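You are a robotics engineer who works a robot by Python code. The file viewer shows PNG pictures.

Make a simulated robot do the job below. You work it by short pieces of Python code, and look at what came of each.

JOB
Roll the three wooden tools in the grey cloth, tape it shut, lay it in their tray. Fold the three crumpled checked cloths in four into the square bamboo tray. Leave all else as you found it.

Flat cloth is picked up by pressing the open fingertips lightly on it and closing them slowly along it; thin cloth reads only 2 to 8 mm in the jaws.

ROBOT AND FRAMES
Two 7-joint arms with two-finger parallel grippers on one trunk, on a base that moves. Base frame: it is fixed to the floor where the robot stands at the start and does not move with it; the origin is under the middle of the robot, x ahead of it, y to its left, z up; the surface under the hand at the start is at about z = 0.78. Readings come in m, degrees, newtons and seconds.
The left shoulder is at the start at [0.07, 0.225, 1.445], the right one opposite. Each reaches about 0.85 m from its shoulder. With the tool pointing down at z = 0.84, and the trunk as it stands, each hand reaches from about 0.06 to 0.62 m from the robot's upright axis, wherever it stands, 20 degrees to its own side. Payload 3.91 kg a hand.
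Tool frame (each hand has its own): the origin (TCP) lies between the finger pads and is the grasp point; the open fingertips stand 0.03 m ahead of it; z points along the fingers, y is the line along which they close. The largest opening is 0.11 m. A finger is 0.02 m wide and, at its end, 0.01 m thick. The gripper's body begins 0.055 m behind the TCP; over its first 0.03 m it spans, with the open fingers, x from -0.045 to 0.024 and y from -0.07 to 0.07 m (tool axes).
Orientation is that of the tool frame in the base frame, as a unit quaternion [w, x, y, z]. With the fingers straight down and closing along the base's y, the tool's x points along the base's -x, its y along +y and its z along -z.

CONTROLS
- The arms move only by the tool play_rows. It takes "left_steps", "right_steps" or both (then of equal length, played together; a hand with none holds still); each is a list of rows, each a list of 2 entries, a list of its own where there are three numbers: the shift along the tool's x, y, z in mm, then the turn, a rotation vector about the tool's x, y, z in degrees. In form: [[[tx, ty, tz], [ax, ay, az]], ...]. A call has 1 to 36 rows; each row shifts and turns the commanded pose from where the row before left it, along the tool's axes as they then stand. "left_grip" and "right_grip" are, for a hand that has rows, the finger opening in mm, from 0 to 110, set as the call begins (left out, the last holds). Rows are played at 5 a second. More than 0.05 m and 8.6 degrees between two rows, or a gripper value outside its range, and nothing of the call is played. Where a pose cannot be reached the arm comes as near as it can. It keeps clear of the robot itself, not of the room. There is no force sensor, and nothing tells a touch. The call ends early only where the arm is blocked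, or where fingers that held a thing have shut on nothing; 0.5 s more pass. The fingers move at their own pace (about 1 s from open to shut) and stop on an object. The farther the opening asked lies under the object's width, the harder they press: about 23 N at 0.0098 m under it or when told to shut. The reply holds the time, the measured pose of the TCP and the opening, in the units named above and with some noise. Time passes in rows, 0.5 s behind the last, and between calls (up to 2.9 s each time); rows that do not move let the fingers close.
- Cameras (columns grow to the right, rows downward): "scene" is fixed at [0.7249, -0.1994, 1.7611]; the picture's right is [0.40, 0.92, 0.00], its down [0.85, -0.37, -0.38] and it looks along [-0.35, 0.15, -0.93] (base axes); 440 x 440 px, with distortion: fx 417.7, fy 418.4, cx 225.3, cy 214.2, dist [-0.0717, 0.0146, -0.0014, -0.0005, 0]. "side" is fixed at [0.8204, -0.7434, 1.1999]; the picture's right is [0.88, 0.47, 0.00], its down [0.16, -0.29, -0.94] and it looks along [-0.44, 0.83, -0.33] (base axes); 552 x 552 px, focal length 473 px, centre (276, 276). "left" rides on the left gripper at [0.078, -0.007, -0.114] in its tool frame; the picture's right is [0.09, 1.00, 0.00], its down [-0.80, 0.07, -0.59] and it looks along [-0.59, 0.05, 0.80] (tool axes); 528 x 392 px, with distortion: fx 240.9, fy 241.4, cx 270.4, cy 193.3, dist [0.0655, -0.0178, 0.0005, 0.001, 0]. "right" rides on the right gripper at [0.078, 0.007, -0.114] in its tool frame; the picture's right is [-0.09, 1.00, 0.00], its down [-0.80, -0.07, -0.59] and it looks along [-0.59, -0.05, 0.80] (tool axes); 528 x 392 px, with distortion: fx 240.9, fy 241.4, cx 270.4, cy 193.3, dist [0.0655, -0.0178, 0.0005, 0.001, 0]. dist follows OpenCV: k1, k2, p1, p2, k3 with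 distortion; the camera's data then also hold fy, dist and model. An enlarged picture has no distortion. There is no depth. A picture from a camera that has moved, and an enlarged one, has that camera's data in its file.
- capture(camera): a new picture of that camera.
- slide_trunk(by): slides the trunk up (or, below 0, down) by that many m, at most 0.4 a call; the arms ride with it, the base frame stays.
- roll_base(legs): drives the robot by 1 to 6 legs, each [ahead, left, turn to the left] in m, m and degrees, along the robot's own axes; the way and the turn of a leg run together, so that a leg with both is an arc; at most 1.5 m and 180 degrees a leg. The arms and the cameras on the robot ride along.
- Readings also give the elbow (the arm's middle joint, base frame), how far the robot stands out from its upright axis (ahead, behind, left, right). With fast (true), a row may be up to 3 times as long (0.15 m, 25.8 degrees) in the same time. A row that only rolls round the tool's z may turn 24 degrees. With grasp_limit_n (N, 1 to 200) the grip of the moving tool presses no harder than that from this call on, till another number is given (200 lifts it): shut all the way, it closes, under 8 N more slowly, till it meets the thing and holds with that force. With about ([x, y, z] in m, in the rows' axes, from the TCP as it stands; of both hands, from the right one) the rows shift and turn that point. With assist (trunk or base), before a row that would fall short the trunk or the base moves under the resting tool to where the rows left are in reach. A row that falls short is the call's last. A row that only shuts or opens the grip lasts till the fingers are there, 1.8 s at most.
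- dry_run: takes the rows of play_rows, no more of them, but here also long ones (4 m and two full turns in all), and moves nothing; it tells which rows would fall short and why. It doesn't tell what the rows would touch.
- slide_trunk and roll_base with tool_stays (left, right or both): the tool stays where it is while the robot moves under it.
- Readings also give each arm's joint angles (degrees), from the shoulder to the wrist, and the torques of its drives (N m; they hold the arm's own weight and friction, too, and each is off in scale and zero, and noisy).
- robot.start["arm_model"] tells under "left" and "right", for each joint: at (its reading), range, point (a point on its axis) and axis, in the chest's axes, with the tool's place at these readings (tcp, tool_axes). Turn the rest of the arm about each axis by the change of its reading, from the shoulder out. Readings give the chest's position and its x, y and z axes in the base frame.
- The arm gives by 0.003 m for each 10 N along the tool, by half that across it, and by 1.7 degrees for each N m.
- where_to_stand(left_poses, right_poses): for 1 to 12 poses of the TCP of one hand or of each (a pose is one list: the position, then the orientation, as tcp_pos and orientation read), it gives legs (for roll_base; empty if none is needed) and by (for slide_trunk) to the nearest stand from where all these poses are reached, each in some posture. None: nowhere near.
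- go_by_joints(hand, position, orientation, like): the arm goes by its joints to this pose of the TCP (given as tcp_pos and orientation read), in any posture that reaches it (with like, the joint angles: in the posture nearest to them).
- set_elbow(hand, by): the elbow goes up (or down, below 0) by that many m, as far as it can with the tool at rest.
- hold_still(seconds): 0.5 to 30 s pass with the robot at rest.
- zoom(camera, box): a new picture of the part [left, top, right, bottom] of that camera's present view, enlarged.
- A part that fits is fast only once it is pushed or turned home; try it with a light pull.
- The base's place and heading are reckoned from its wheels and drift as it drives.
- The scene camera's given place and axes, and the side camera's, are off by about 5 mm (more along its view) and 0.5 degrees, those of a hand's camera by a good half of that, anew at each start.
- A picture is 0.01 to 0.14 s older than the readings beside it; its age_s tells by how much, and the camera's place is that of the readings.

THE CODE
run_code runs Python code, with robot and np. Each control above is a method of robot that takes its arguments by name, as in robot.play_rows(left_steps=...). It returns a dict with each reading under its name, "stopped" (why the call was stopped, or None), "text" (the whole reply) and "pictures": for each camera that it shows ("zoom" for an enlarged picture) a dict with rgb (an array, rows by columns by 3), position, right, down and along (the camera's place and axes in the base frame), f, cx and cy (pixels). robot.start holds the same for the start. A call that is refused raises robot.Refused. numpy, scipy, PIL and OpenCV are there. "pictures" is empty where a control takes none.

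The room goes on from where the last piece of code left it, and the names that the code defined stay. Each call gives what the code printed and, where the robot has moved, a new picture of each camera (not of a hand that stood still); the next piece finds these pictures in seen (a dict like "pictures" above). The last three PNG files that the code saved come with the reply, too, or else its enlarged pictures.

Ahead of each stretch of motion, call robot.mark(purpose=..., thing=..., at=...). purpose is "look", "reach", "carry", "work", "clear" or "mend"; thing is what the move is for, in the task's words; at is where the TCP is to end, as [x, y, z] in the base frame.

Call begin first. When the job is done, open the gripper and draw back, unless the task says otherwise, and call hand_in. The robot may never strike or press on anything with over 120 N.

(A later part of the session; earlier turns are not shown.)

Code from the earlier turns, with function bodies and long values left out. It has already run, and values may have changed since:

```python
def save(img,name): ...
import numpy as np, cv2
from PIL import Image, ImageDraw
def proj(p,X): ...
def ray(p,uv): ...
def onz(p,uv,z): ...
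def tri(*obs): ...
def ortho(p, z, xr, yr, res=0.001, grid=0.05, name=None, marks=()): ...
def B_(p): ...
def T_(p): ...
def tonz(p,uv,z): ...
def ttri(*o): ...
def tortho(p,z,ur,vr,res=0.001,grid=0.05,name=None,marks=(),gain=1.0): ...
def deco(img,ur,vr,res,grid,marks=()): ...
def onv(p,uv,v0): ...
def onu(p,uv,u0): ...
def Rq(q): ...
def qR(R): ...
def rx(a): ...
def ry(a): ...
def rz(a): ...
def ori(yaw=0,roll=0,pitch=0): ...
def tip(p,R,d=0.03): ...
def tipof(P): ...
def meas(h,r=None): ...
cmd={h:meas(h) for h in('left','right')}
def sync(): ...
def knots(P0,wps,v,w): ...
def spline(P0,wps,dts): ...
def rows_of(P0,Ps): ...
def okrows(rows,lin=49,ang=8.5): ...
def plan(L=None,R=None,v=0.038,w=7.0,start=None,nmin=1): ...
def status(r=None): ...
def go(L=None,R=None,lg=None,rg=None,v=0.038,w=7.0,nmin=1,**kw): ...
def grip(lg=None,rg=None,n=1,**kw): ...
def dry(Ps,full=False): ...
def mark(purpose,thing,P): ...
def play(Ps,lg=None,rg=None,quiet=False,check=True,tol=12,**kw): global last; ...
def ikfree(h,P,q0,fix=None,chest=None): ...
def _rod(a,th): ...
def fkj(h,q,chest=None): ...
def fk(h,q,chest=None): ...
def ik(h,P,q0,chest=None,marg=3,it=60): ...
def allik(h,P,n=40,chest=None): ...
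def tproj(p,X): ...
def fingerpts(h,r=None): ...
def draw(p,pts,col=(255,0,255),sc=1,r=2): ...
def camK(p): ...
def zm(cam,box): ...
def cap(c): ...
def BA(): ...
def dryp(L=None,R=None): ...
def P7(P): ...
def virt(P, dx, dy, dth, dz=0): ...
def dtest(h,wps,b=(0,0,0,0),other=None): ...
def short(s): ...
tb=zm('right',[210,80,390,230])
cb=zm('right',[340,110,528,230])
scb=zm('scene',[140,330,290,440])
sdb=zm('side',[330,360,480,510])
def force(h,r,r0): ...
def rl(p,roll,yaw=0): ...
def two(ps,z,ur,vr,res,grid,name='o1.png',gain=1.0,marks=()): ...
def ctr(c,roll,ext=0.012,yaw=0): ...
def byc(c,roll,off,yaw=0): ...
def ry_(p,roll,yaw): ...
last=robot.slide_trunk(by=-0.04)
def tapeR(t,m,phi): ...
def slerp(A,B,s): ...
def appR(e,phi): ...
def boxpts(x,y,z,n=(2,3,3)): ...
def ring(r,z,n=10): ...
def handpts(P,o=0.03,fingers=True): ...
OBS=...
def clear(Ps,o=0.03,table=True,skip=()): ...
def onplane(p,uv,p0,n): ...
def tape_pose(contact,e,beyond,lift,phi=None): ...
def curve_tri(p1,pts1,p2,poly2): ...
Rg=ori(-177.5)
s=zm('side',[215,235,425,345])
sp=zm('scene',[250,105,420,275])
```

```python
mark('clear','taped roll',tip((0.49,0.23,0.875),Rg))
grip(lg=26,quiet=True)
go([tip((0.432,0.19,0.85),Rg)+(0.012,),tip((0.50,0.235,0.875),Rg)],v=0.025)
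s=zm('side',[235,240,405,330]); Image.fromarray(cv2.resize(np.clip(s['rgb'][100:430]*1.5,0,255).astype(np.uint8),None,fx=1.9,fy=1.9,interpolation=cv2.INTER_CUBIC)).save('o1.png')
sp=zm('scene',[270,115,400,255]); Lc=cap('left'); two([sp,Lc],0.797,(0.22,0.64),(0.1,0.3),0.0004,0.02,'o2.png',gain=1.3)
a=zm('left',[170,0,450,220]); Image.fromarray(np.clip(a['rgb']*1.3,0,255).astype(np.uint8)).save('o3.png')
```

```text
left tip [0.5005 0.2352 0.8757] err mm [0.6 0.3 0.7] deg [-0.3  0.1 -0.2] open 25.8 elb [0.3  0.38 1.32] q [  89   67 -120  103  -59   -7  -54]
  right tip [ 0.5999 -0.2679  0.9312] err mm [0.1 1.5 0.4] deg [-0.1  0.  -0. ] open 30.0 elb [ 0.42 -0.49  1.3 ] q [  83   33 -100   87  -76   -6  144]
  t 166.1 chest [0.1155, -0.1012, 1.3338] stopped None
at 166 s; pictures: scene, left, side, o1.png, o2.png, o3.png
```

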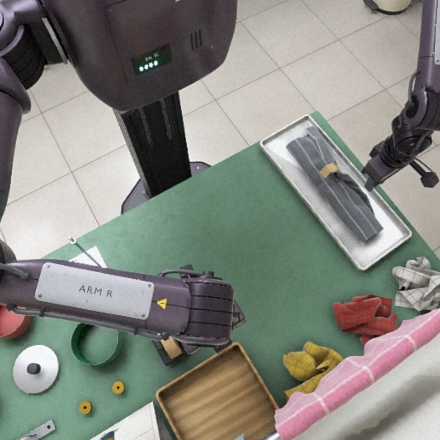

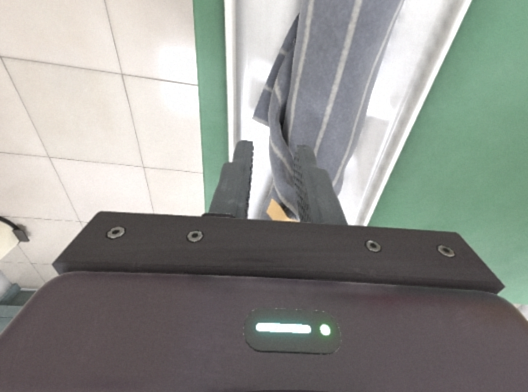

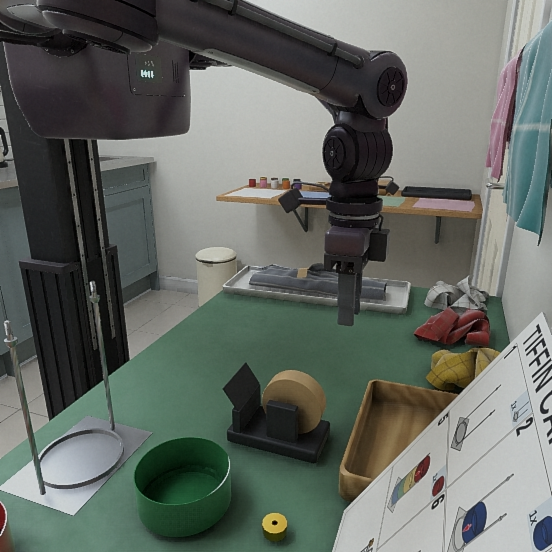

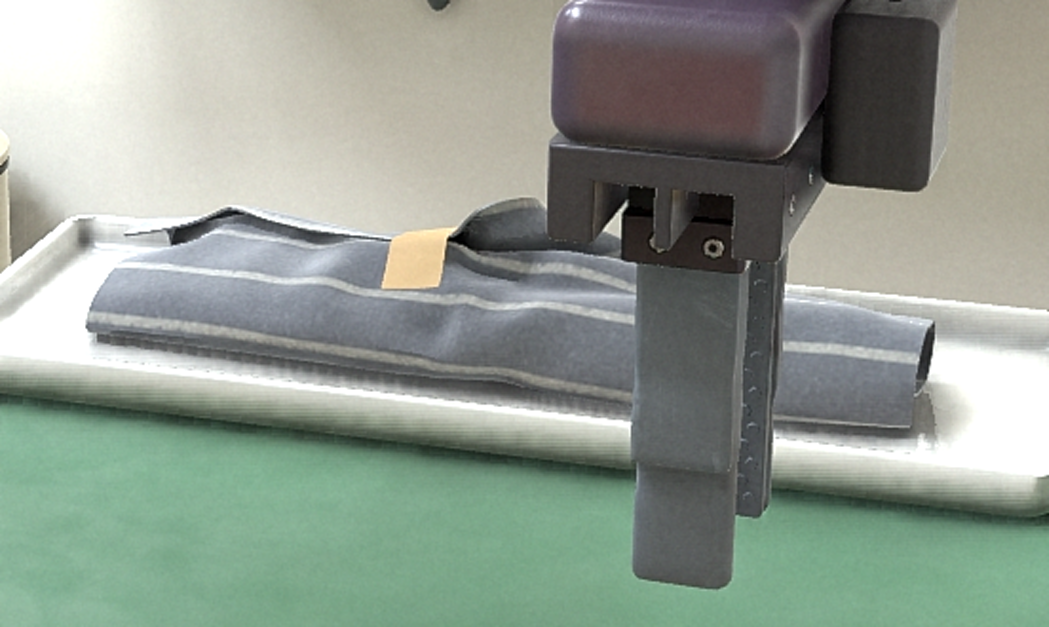

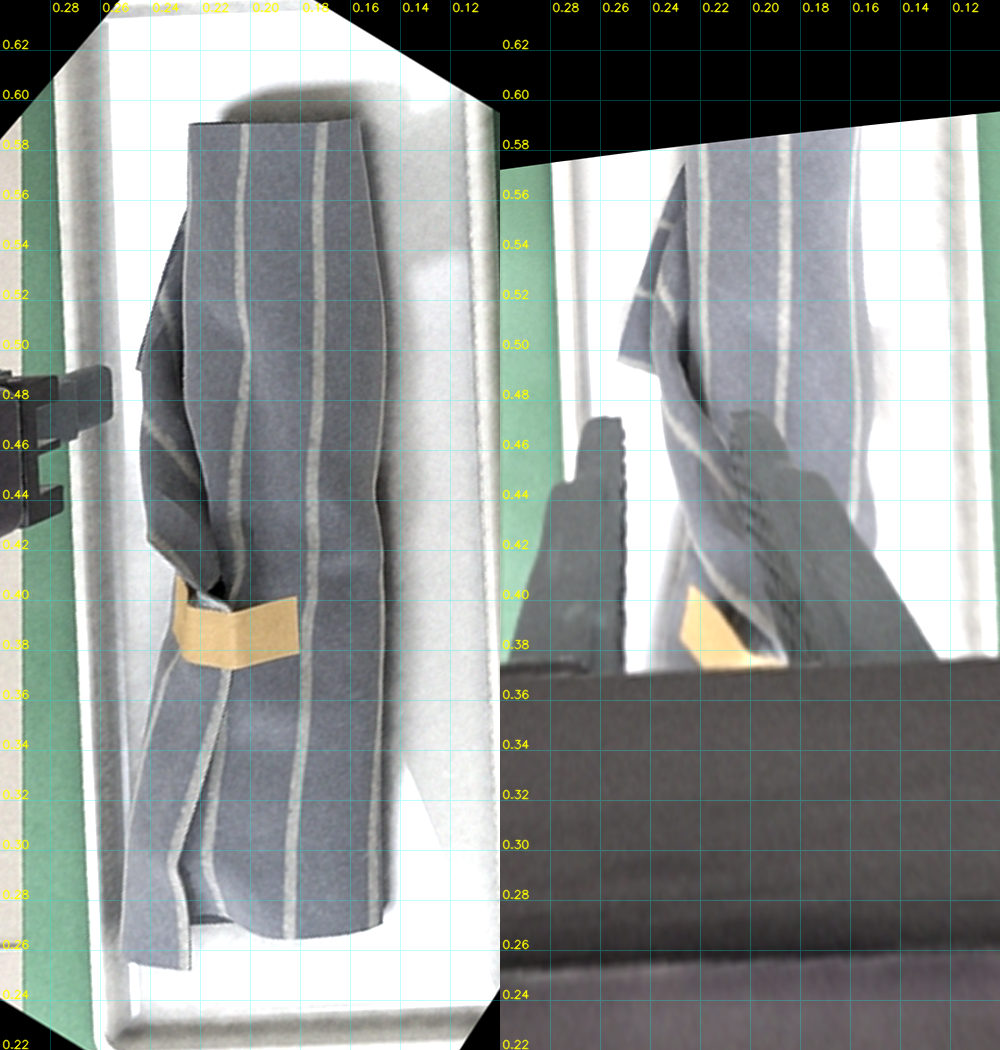

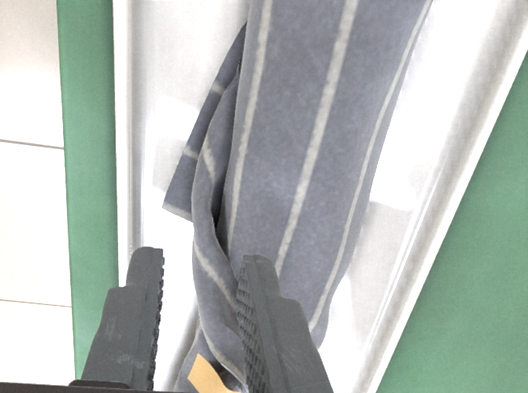

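```python
a=zm('left',[215,5,345,175]); sp=zm('scene',[335,170,385,225])
Image.fromarray(cv2.resize(np.clip(a['rgb']*1.2,0,255).astype(np.uint8),None,fx=2,fy=2,interpolation=cv2.INTER_CUBIC)).save('o1.png')
Image.fromarray(cv2.resize(np.clip(sp['rgb']*1.6,0,255).astype(np.uint8),None,fx=1.8,fy=1.8,interpolation=cv2.INTER_CUBIC)).save('o2.png')
two([Lc],0.786,(0.44,0.6),(0.18,0.3),0.0002,0.01,'o3.png',gain=1.1)
```

```text
at 166 s; pictures: o1.png, o2.png, o3.png
```

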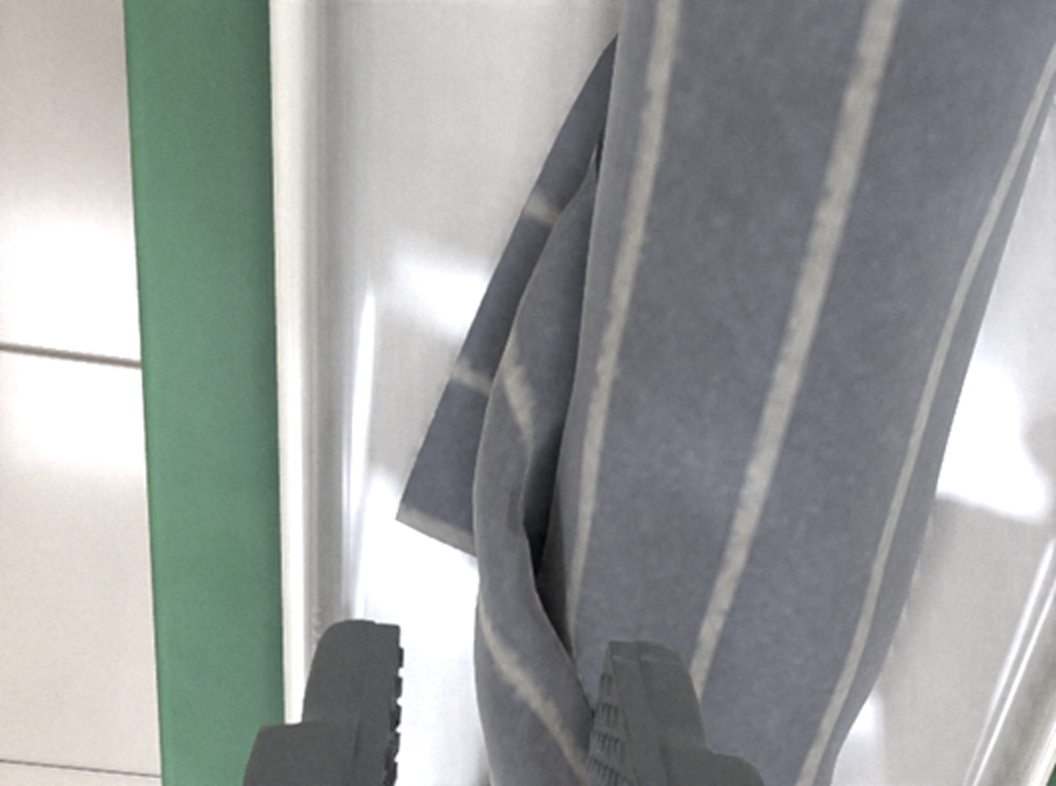

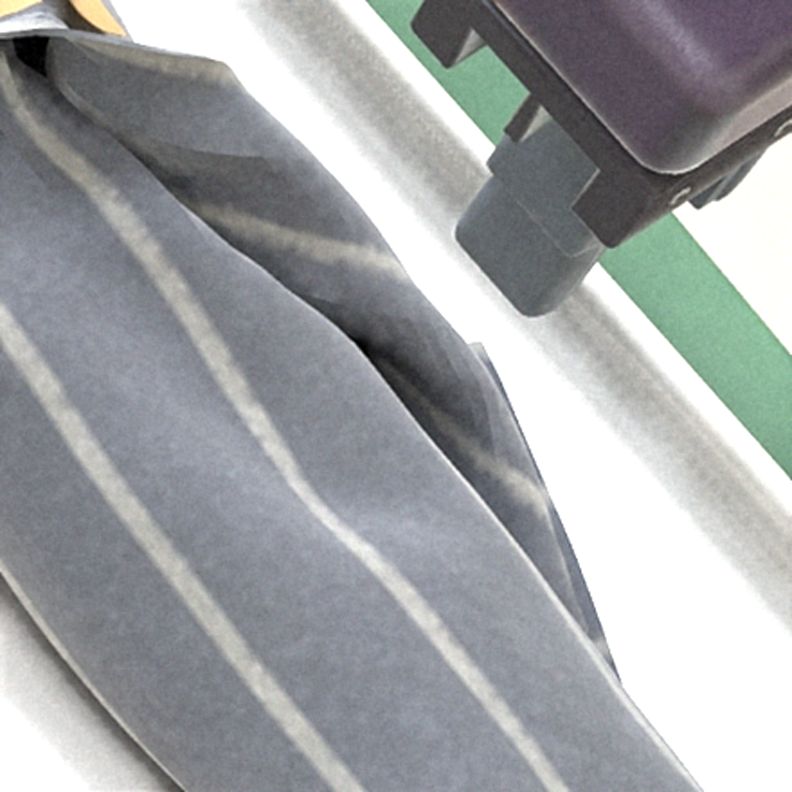

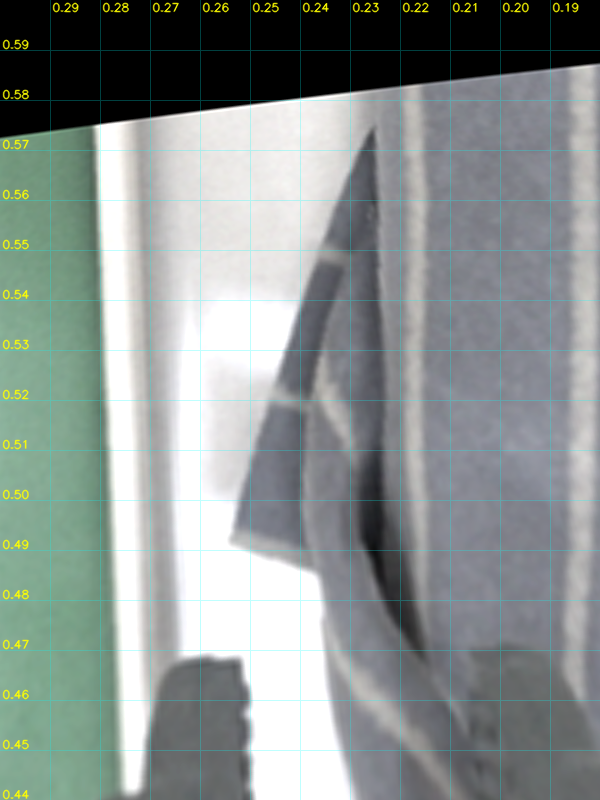

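```python
Rc_=ori(-100)
mark('mend','grey cloth',tip((0.51,0.2495,0.785),Rc_))
go([tip((0.507,0.247,0.85),ori(-125)),tip((0.5095,0.2485,0.815),Rc_)],lg=24,quiet=True); r0=last
go([tip((0.5095,0.2485,0.792),Rc_)],v=0.008); print(force('left',last,r0))
a=zm('left',[170,60,390,220])
```

```text
left tip [0.5101 0.2483 0.7919] err mm [ 0.6 -0.1 -0.1] deg [-0.2  0.  -0.2] open 22.8 elb [0.32 0.36 1.27] q [  72   60 -115   88  -49   -7   17]
  right tip [ 0.5998 -0.268   0.931 ] err mm [-0.   1.4  0.2] deg [-0.1  0.  -0. ] open 30.0 elb [ 0.42 -0.49  1.3 ] q [  83   33 -100   87  -76   -6  144]
  t 170.2 chest [0.1155, -0.1013, 1.3329] stopped None
[ 0.7 -0.4 -0.5]
at 170 s; pictures: scene, left, side, 483_zoom.png
```

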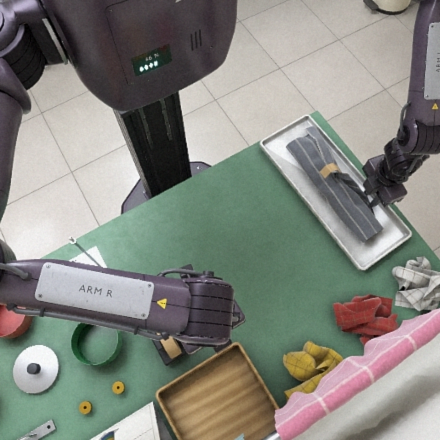

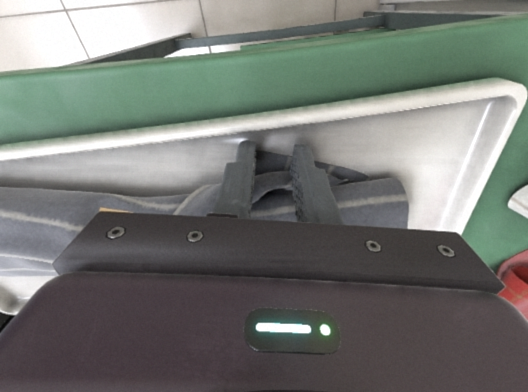

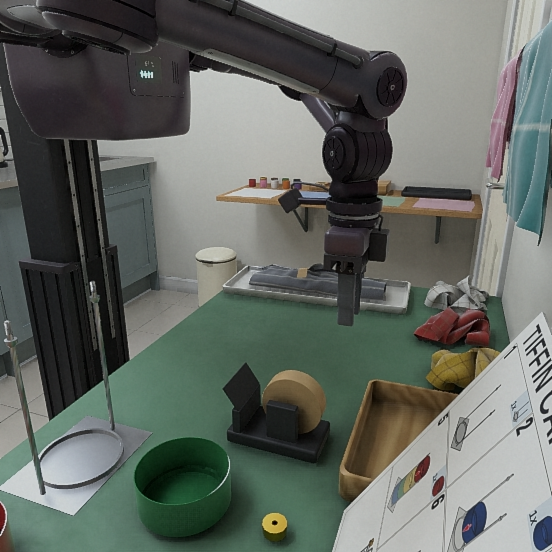

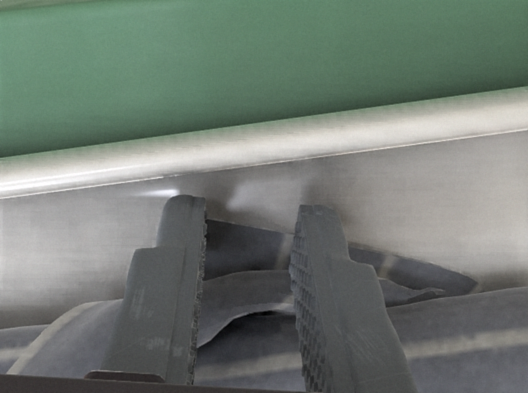

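```python
go([tip((0.5095,0.2485,0.7835),Rc_)],v=0.004); print(force('left',last,r0))
e=meas('left')[0][2]-cmd['left'][0][2]
if e<0.0012: go([tip((0.5095,0.2485,0.782),Rc_)],v=0.004); print(force('left',last,r0))
grip(lg=0,grasp_limit_n=15)
a=zm('left',[170,60,390,220])
```

```text
left tip [0.51   0.2488 0.7874] err mm [0.5 0.4 3.9] deg [-0.2  0.  -0.2] open 22.8 elb [0.32 0.36 1.27] q [  72   60 -115   87  -48   -7   16]
  right tip [ 0.5992 -0.2686  0.9312] err mm [-0.6  0.8  0.4] deg [-0.1  0.  -0. ] open 30.0 elb [ 0.42 -0.49  1.3 ] q [  83   33 -100   87  -76   -6  144]
  t 171.3 chest [0.114, -0.1024, 1.3331] stopped None
[-2.6  0.5 14.9]
  left tip [0.5107 0.2479 0.7874] err mm [ 1.2 -0.4  3.9] deg [-0.3  0.1 -0.1] open 1.1 elb [0.32 0.36 1.27] q [  72   60 -115   87  -49   -7   17]
  right tip [ 0.5994 -0.2688  0.9311] err mm [-0.3  0.5  0.3] deg [-0.1  0.  -0. ] open 30.0 elb [ 0.42 -0.49  1.3 ] q [  83   33 -100   87  -76   -6  144]
  t 172.9 chest [0.1144, -0.1025, 1.3329] stopped None
at 173 s; pictures: scene, left, side, 488_zoom.png
```

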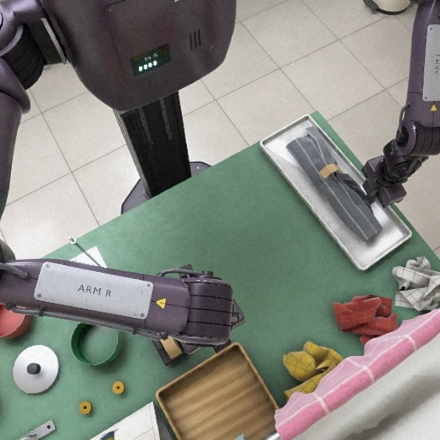

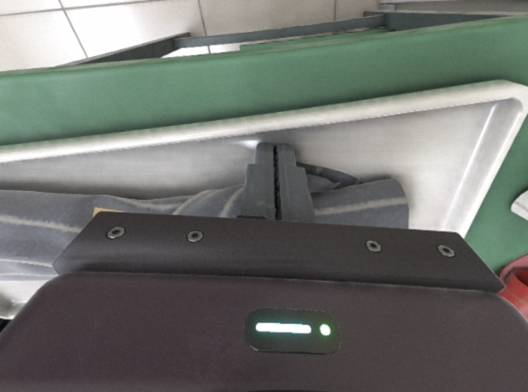

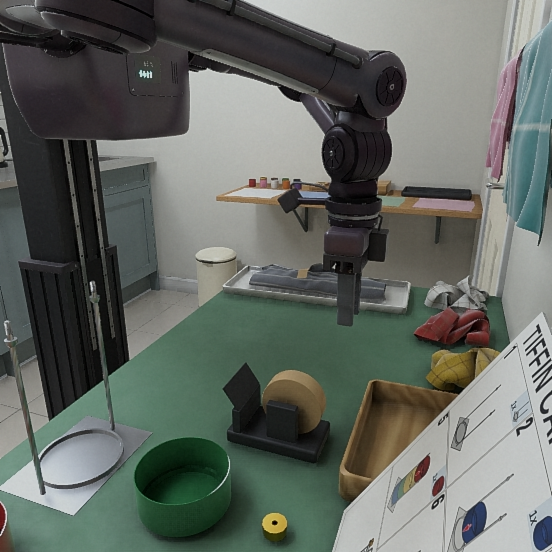

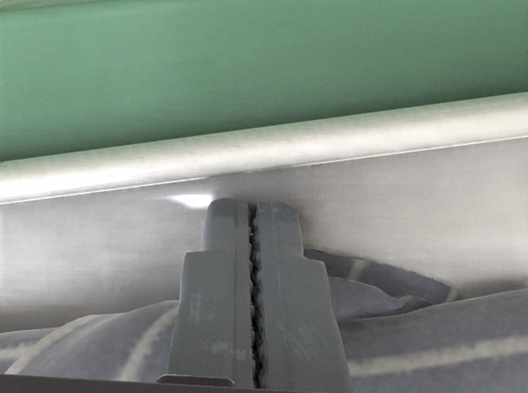

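```python
go([tip((0.515,0.247,0.803),ori(-98))+(0.008,),tip((0.533,0.24,0.826),ori(-88))],v=0.012,grasp_limit_n=25)
a=zm('left',[170,60,390,220]); sp=zm('scene',[325,165,395,245])
```

```text
left tip [0.5335 0.2404 0.8267] err mm [0.6 0.5 0.7] deg [-0.2  0.1 -0.2] open 1.1 elb [0.32 0.36 1.28] q [  74   60 -110   89  -56   -7   30]
  right tip [ 0.5998 -0.268   0.9311] err mm [-0.   1.4  0.3] deg [-0.1  0.  -0. ] open 30.0 elb [ 0.42 -0.49  1.3 ] q [  83   33 -100   87  -76   -6  144]
  t 174.5 chest [0.1156, -0.1014, 1.3329] stopped None
at 175 s; pictures: scene, left, side, 492_zoom.png, 493_zoom.png
```

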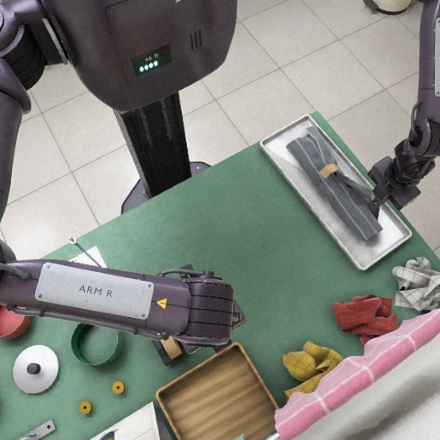

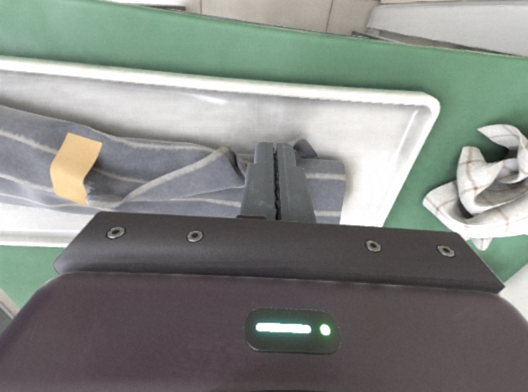

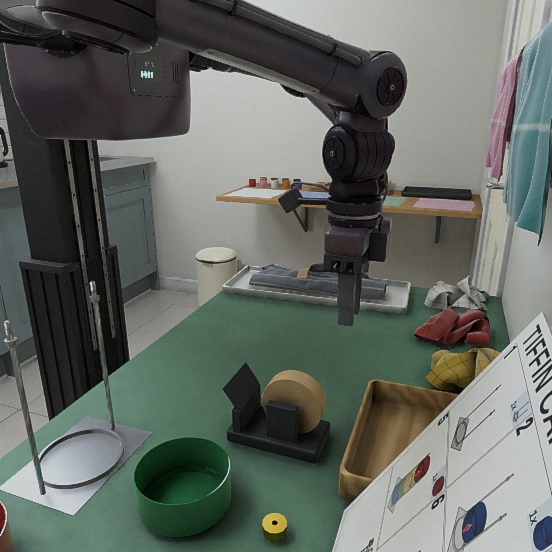

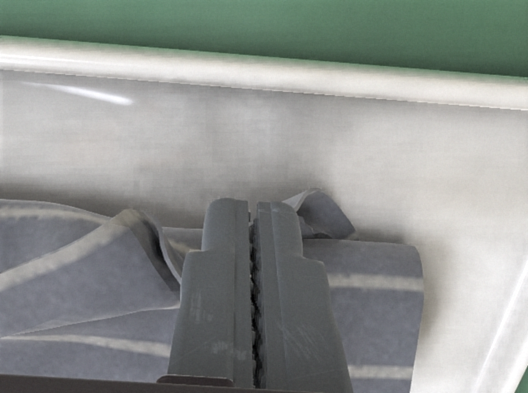

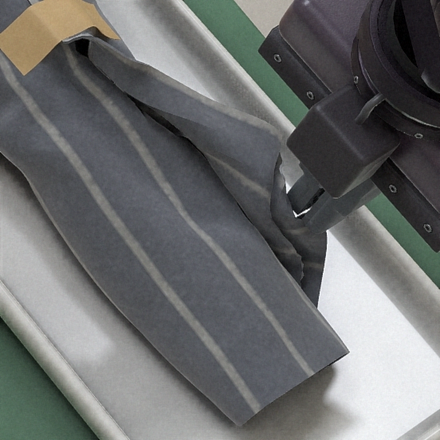

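```python
mark('mend','grey cloth',tip((0.566,0.183,0.828),ori(-55)))
go([tip((0.552,0.218,0.846),ori(-74)),tip((0.566,0.183,0.832),ori(-55))],v=0.012)
a=zm('left',[140,30,420,230]); sp=zm('scene',[315,165,395,255])
```

```text
left tip [0.566  0.183  0.8319] err mm [-0.1 -0.  -0.1] deg [-0.  -0.3 -0.1] open 0.8 elb [0.36 0.33 1.27] q [  72   51 -103   85  -61   -9   68]
  right tip [ 0.5995 -0.2681  0.9311] err mm [-0.2  1.2  0.3] deg [-0.1  0.  -0. ] open 30.0 elb [ 0.42 -0.49  1.3 ] q [  83   33 -100   87  -76   -6  144]
  t 176.6 chest [0.1157, -0.1016, 1.3344] stopped None
at 177 s; pictures: scene, left, side, 497_zoom.png, 498_zoom.png
```

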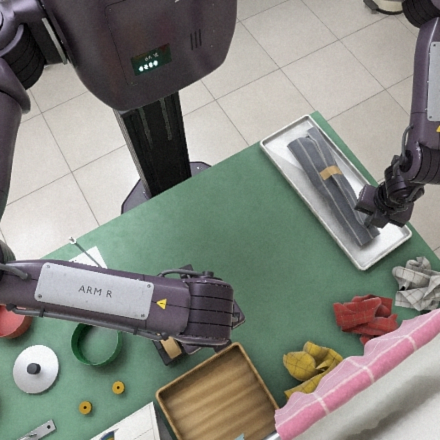

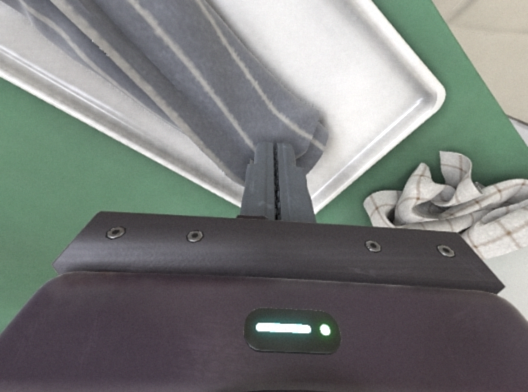

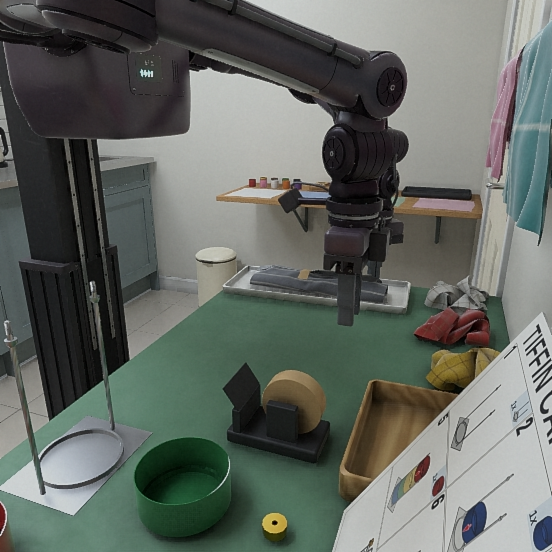

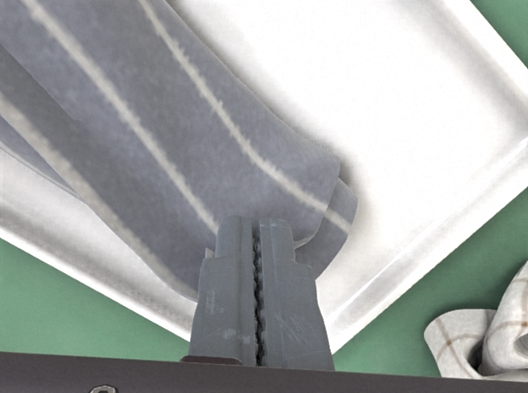

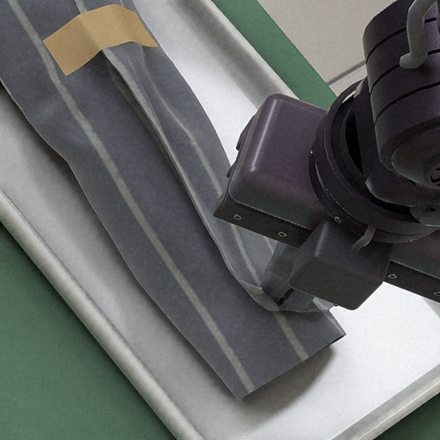

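```python
go([tip((0.572,0.172,0.826),ori(-50))],v=0.006,quiet=True)
mark('clear','taped roll',tip((0.60,0.16,0.90),ori(-20)))
grip(lg=22,quiet=True)
go([tip((0.582,0.16,0.836),ori(-48))+(0.01,),tip((0.60,0.15,0.91),ori(-15))],v=0.025)
sp=zm('scene',[265,110,415,270]); two([sp],0.80,(0.2,0.66),(0.08,0.3),0.0005,0.02,'o1.png',gain=1.3)
s=zm('side',[225,240,425,330]); Image.fromarray(cv2.resize(np.clip(s['rgb'][150:400]*1.5,0,255).astype(np.uint8),None,fx=1.9,fy=1.9,interpolation=cv2.INTER_CUBIC)).save('o2.png')
```

```text
left tip [0.6002 0.1503 0.9107] err mm [0.3 0.3 0.7] deg [-0.1  0.1 -0.1] open 22.0 elb [0.37 0.32 1.28] q [ 76  48 -93  85 -76  -9 112]
  right tip [ 0.5997 -0.2685  0.9309] err mm [-0.1  0.9  0.1] deg [-0.1  0.  -0. ] open 30.0 elb [ 0.42 -0.49  1.3 ] q [  83   33 -100   87  -76   -6  144]
  t 180.6 chest [0.1159, -0.1018, 1.3348] stopped None
at 181 s; pictures: scene, left, side, o1.png, o2.png
```

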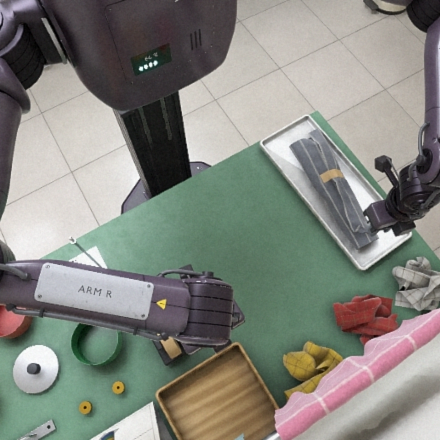

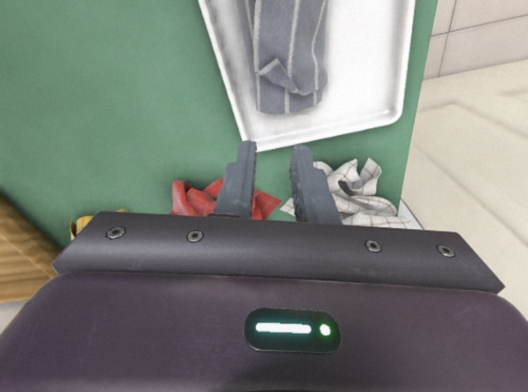

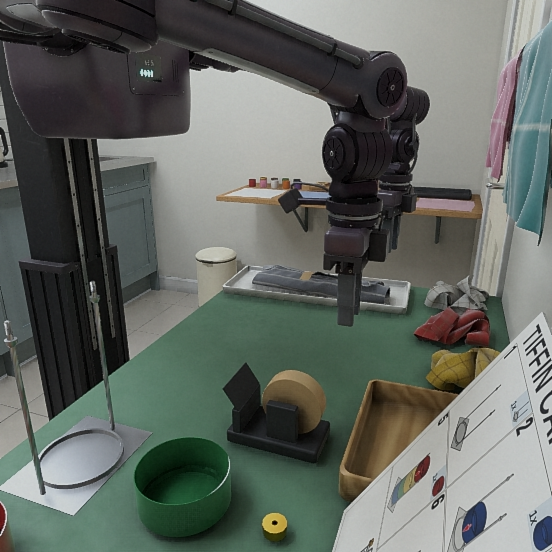

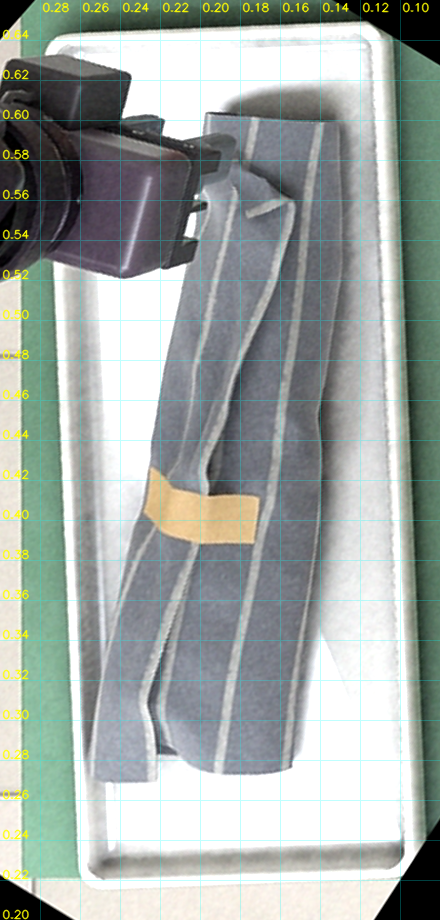

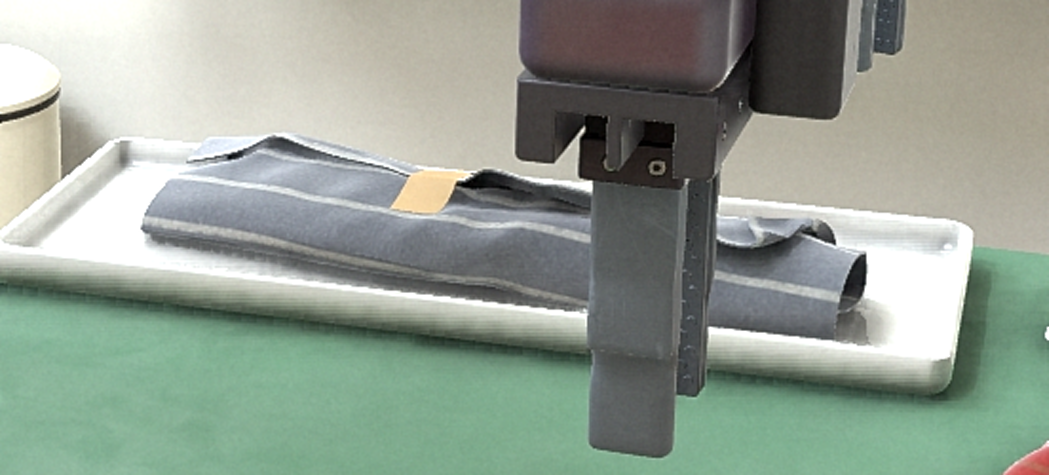

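```python
def big(p,name,f=1.8,gain=1.3):
    Image.fromarray(cv2.resize(np.clip(p['rgb'].astype(float)*gain,0,255).astype(np.uint8),None,fx=f,fy=f,interpolation=cv2.INTER_CUBIC)).save(name)
Ysc=zm('scene',[275,332,350,407]); Ysd=zm('side',[418,322,510,414])
big(Ysc,'o1.png'); big(Ysd,'o2.png',1.5,1.7)
p=dict(cb); big(cb,'o3.png',1.9,1.3)
```

```text
at 181 s; pictures: o1.png, o2.png, o3.png
```

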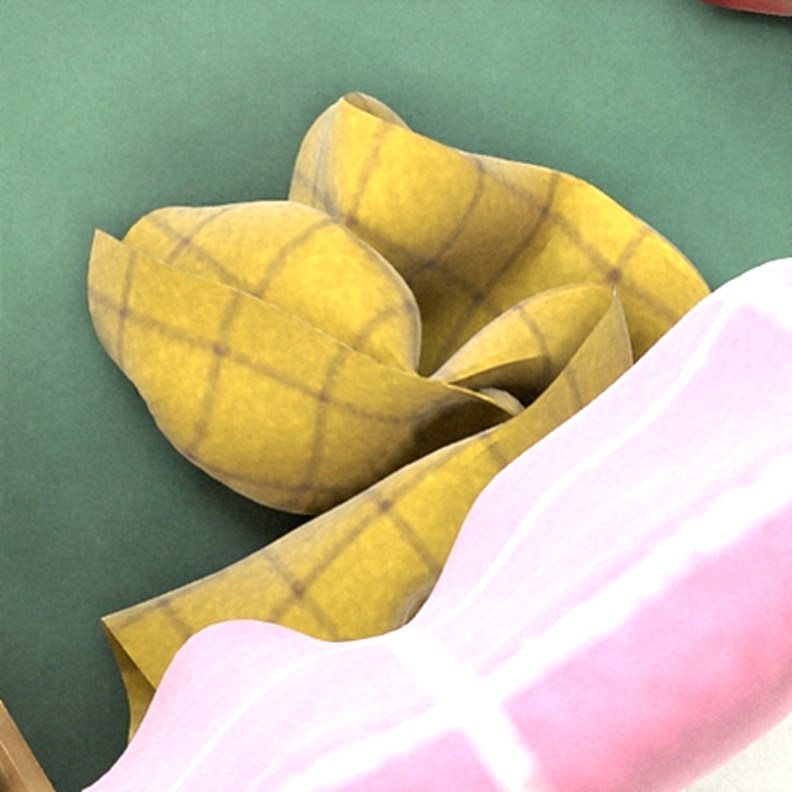

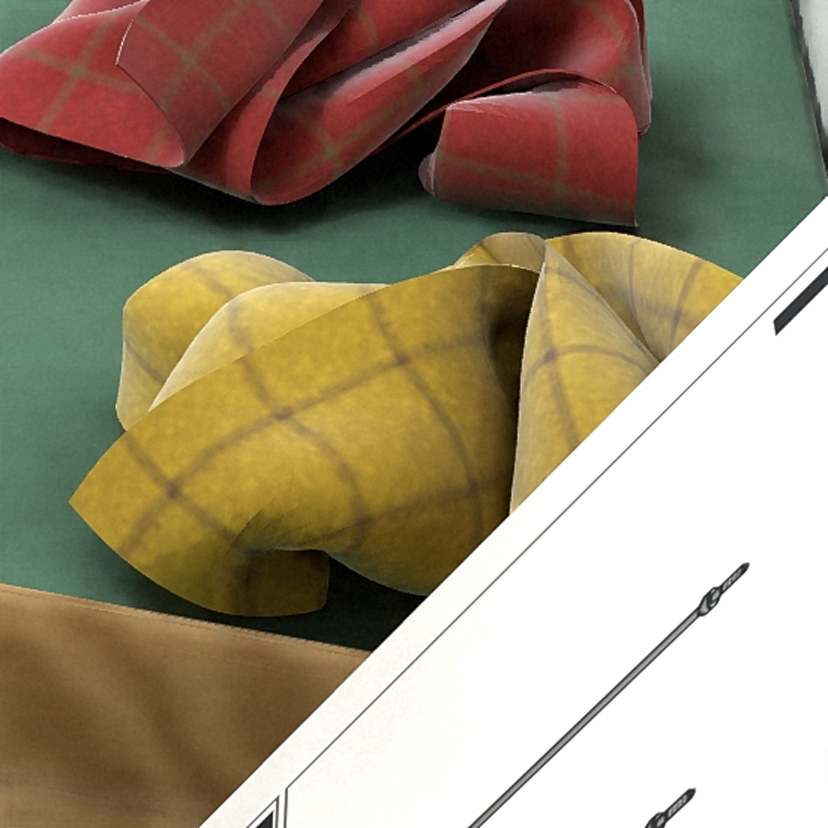

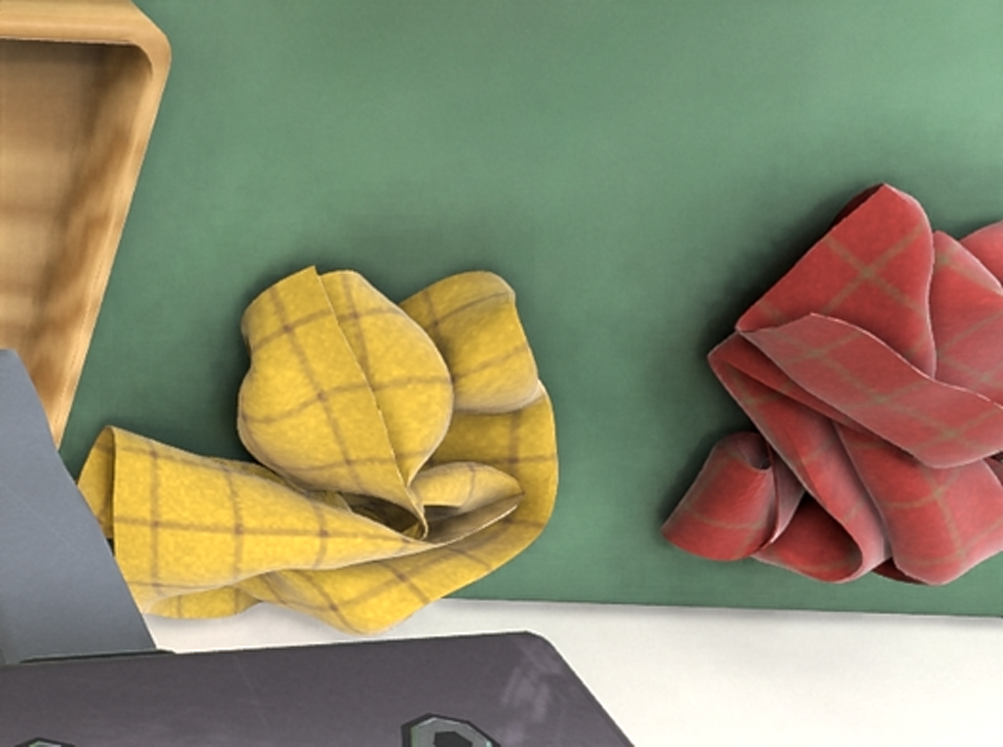

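```python
Rsc=zm('scene',[325,278,405,358]); Wsc=zm('scene',[380,250,440,320]); 
big(Rsc,'o1.png'); big(Wsc,'o2.png',1.8,1.1)
tw=zm('side',[440,0,552,260]); Image.fromarray(np.hstack([tw['rgb'],np.vstack([zm('scene',[220,280,440,440])['rgb'],np.zeros((112,440,3),np.uint8)])])).save('o3.png')
```

```text
at 181 s; pictures: o1.png, o2.png, o3.png
```

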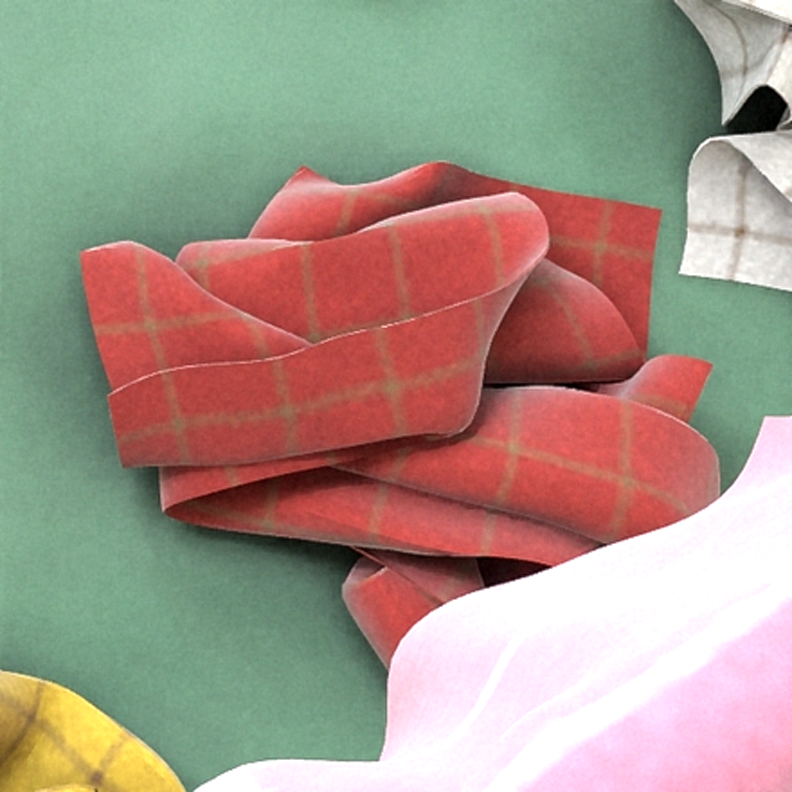

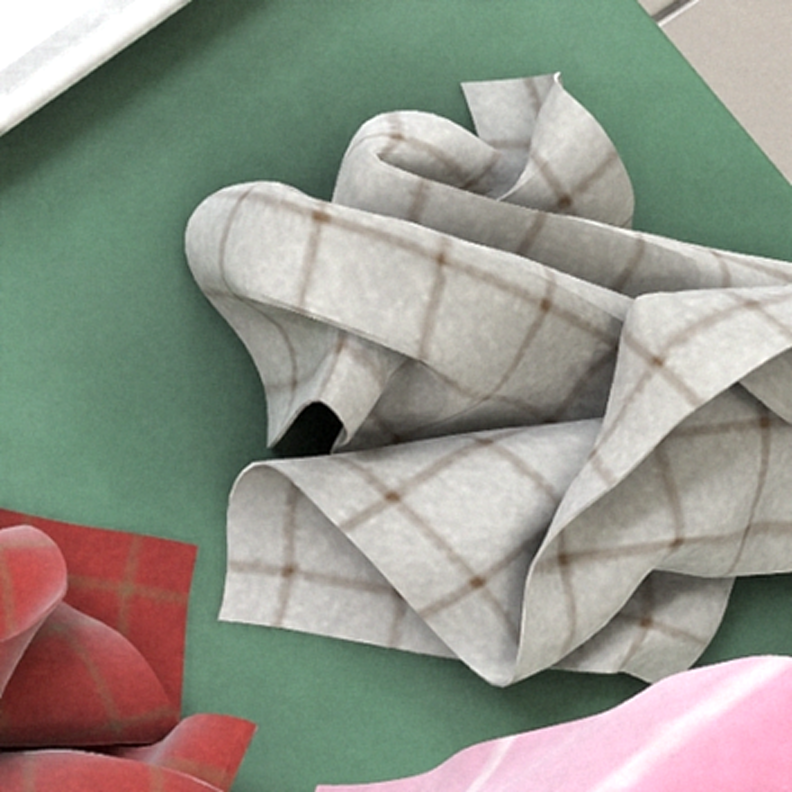

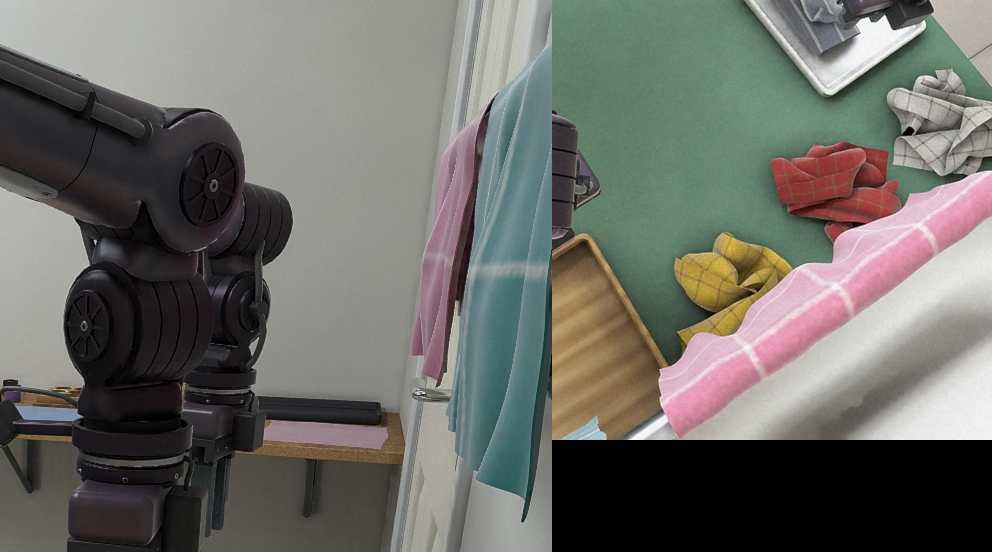

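```python
def un(pt,f): return ((pt[0]+.5)/f-.5,(pt[1]+.5)/f-.5)
def T3(*o): return ttri(*[(p,un(q,f)) for p,q,f in o])
print('Y1',T3((Ysc,(96,229),1.8),(Ysd,(69,502),1.5),(cb,(316,266),1.9)))
print('x11',T3((Ysc,(124,315),1.8),(Ysd,(174,492),1.5),(cb,(291,330),1.9)))
print('x21',T3((Ysc,(219,350),1.8),(Ysd,(283,414),1.5),(cb,(322,396),1.9)))
print('x31',T3((Ysc,(324,399),1.8),(Ysd,(402,358),1.5)))
print('e1',T3((Ysc,(134,251),1.8),(Ysd,(127,432),1.5)))
print('e2',T3((Ysc,(237,292),1.8),(Ysd,(238,357),1.5)))
print('f1',T3((Ysc,(89,292),1.8),(Ysd,(124,560),1.5)))
print('bulge',T3((Ysc,(186,240),1.8),(Ysd,(230,305),1.5)))
print('Y2',T3((Ysc,(615,290),1.8),(cb,(522,493),1.9)))
print('Y3',T3((Ysc,(102,618),1.8),(cb,(108,427),1.9)))
print('tray NL rim',ttri((scb,(283,134)),(sdb,(150,76)),(tb,(447,78))))
print('tray NR rim',ttri((scb,(50,290)),(sdb,(38,412)),(tb,(78,68))))
tws=zm('scene',[220,280,440,440])
print('pink',ttri((tws,(108,370)),(tw,(413,355))),ttri((tws,(127,438)),(tw,(492,103))))
print('teal',ttri((tws,(46,417)),(tw,(449,430))))
```

```text
Y1 (array([ 0.7062, -0.154 ,  0.7945]), [0.5, 0.3, 0.7])
x11 (array([ 0.7233, -0.1599,  0.8037]), [0.4, 0.4, 0.4])
x21 (array([ 0.7393, -0.1489,  0.816 ]), [0.8, 0.6, 1.2])
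x31 (array([ 0.7578, -0.1363,  0.8245]), [0.2, 0.2])
e1 (array([ 0.714 , -0.1512,  0.8091]), [0.2, 0.2])
e2 (array([ 0.7313, -0.1391,  0.8209]), [0.3, 0.3])
f1 (array([ 0.7163, -0.1615,  0.7897]), [0.0, 0.0])
bulge (array([ 0.7227, -0.1444,  0.8334]), [5.7, 5.7])
Y2 (array([ 0.774 , -0.0696,  0.8126]), [1.0, 1.0])
Y3 (array([ 0.7729, -0.1965,  0.7838]), [1.5, 1.5])
tray NL rim (array([ 0.6316, -0.2309,  0.8188]), [0.7, 1.3, 0.8])
tray NR rim (array([ 0.6341, -0.432 ,  0.8206]), [2.6, 3.4, 0.9])
pink (array([ 0.7502, -0.2549,  1.137 ]), [6.2, 6.2]) (array([ 0.7691, -0.2718,  1.2576]), [7.9, 7.9])
teal (array([ 0.762 , -0.3086,  1.1068]), [0.1, 0.1])
at 181 s; pictures: 514_zoom.png
```

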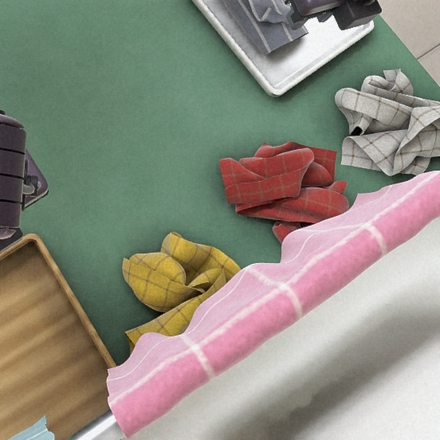

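```python
OBS.update({'btrayL':((0.628,0.84),(-0.235,-0.222),(0.78,0.82)),'btrayN':((0.626,0.638),(-0.44,-0.222),(0.78,0.82)),'btrayR':((0.628,0.84),(-0.44,-0.428),(0.78,0.82)),'btrayF':((0.828,0.84),(-0.44,-0.222),(0.78,0.82)),
 'towels':((0.745,0.845),(-0.8,0.35),(1.09,1.35)),'wtray':((0.215,0.648),(0.098,0.28),(0.78,0.80)),'roll':((0.27,0.60),(0.13,0.255),(0.78,0.835))})
del OBS['poster']
for i in range(8): OBS['poster%d'%i]=((0.64+0.0255*i,0.845),(-1.0,-0.45),(0.78,0.78+0.04*(i+1)))
def nrm(v): v=np.array(v,float); return v/np.linalg.norm(v)
def frame(z,y):
    z=nrm(z); y=np.array(y,float); y=nrm(y-z*(y@z)); return np.stack([np.cross(y,z),y,z],1)
Y1=np.array([0.7062,-0.154,0.7945]); nY=nrm([0.425,0.819,-0.385]); hY=nrm([nY[1],-nY[0],0]); fY=np.cross(nY,hY); fY*=-np.sign(fY[2])
g=np.radians(48); RY=frame(hY*np.cos(g)+fY*np.sin(g),nY); print(RY)
GY=Y1+RY[:,2]*0.009-RY[:,0]*0.009-nY*0.002; print(GY)
Ps=plan([tip((0.63,0.0,0.89),slerp(cmd['left'][1],RY,0.5)),tip(GY-RY[:,2]*0.07,RY),tip(GY-RY[:,2]*0.03,RY)+(0.02,)],[tip((0.55,-0.30,0.94),ori(-10,10)),tip((0.50,-0.32,0.95),ori(-20,15)),tip((0.48,-0.33,0.95),ori(-30,15))])
clear(Ps,0.016); mark('reach','yellow checked cloth',tip(GY,RY))
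play(Ps,lg=16,rg=30)
a=zm('left',[190,70,370,210]); Image.fromarray(draw(a,[Y1,GY])).save('o1.png'); s=zm('side',[390,310,480,400]); Image.fromarray(draw(s,np.vstack([fingerpts('left'),Y1]))).save('o2.png')
```

```text
[[-0.7783  0.4251  0.4621]
 [ 0.1136  0.8192 -0.5622]
 [-0.6175 -0.3851 -0.6858]]
[ 0.7165 -0.1617  0.7947]
clear mm {'left': {'bodyz': 50}, 'right': {'bodyz': 232}}
  left tip [ 0.7029 -0.1452  0.8163] err mm [ 0.3 -0.3  1.1] deg [-0.   0.  -0.1] open 16.0 elb [0.39 0.2  1.16] q [ 52  22 -92  64 -14  -6  95]
  right tip [ 0.4795 -0.3297  0.9502] err mm [-0.5  0.2  0.1] deg [ 0.2 -0.1  0.1] open 30.0 elb [ 0.27 -0.62  1.3 ] q [ 74  72 -93 124 -62 -12 168]
  t 184.0 chest [0.1153, -0.1038, 1.3347] stopped None
at 184 s; pictures: scene, right, left, side, o1.png, o2.png
```

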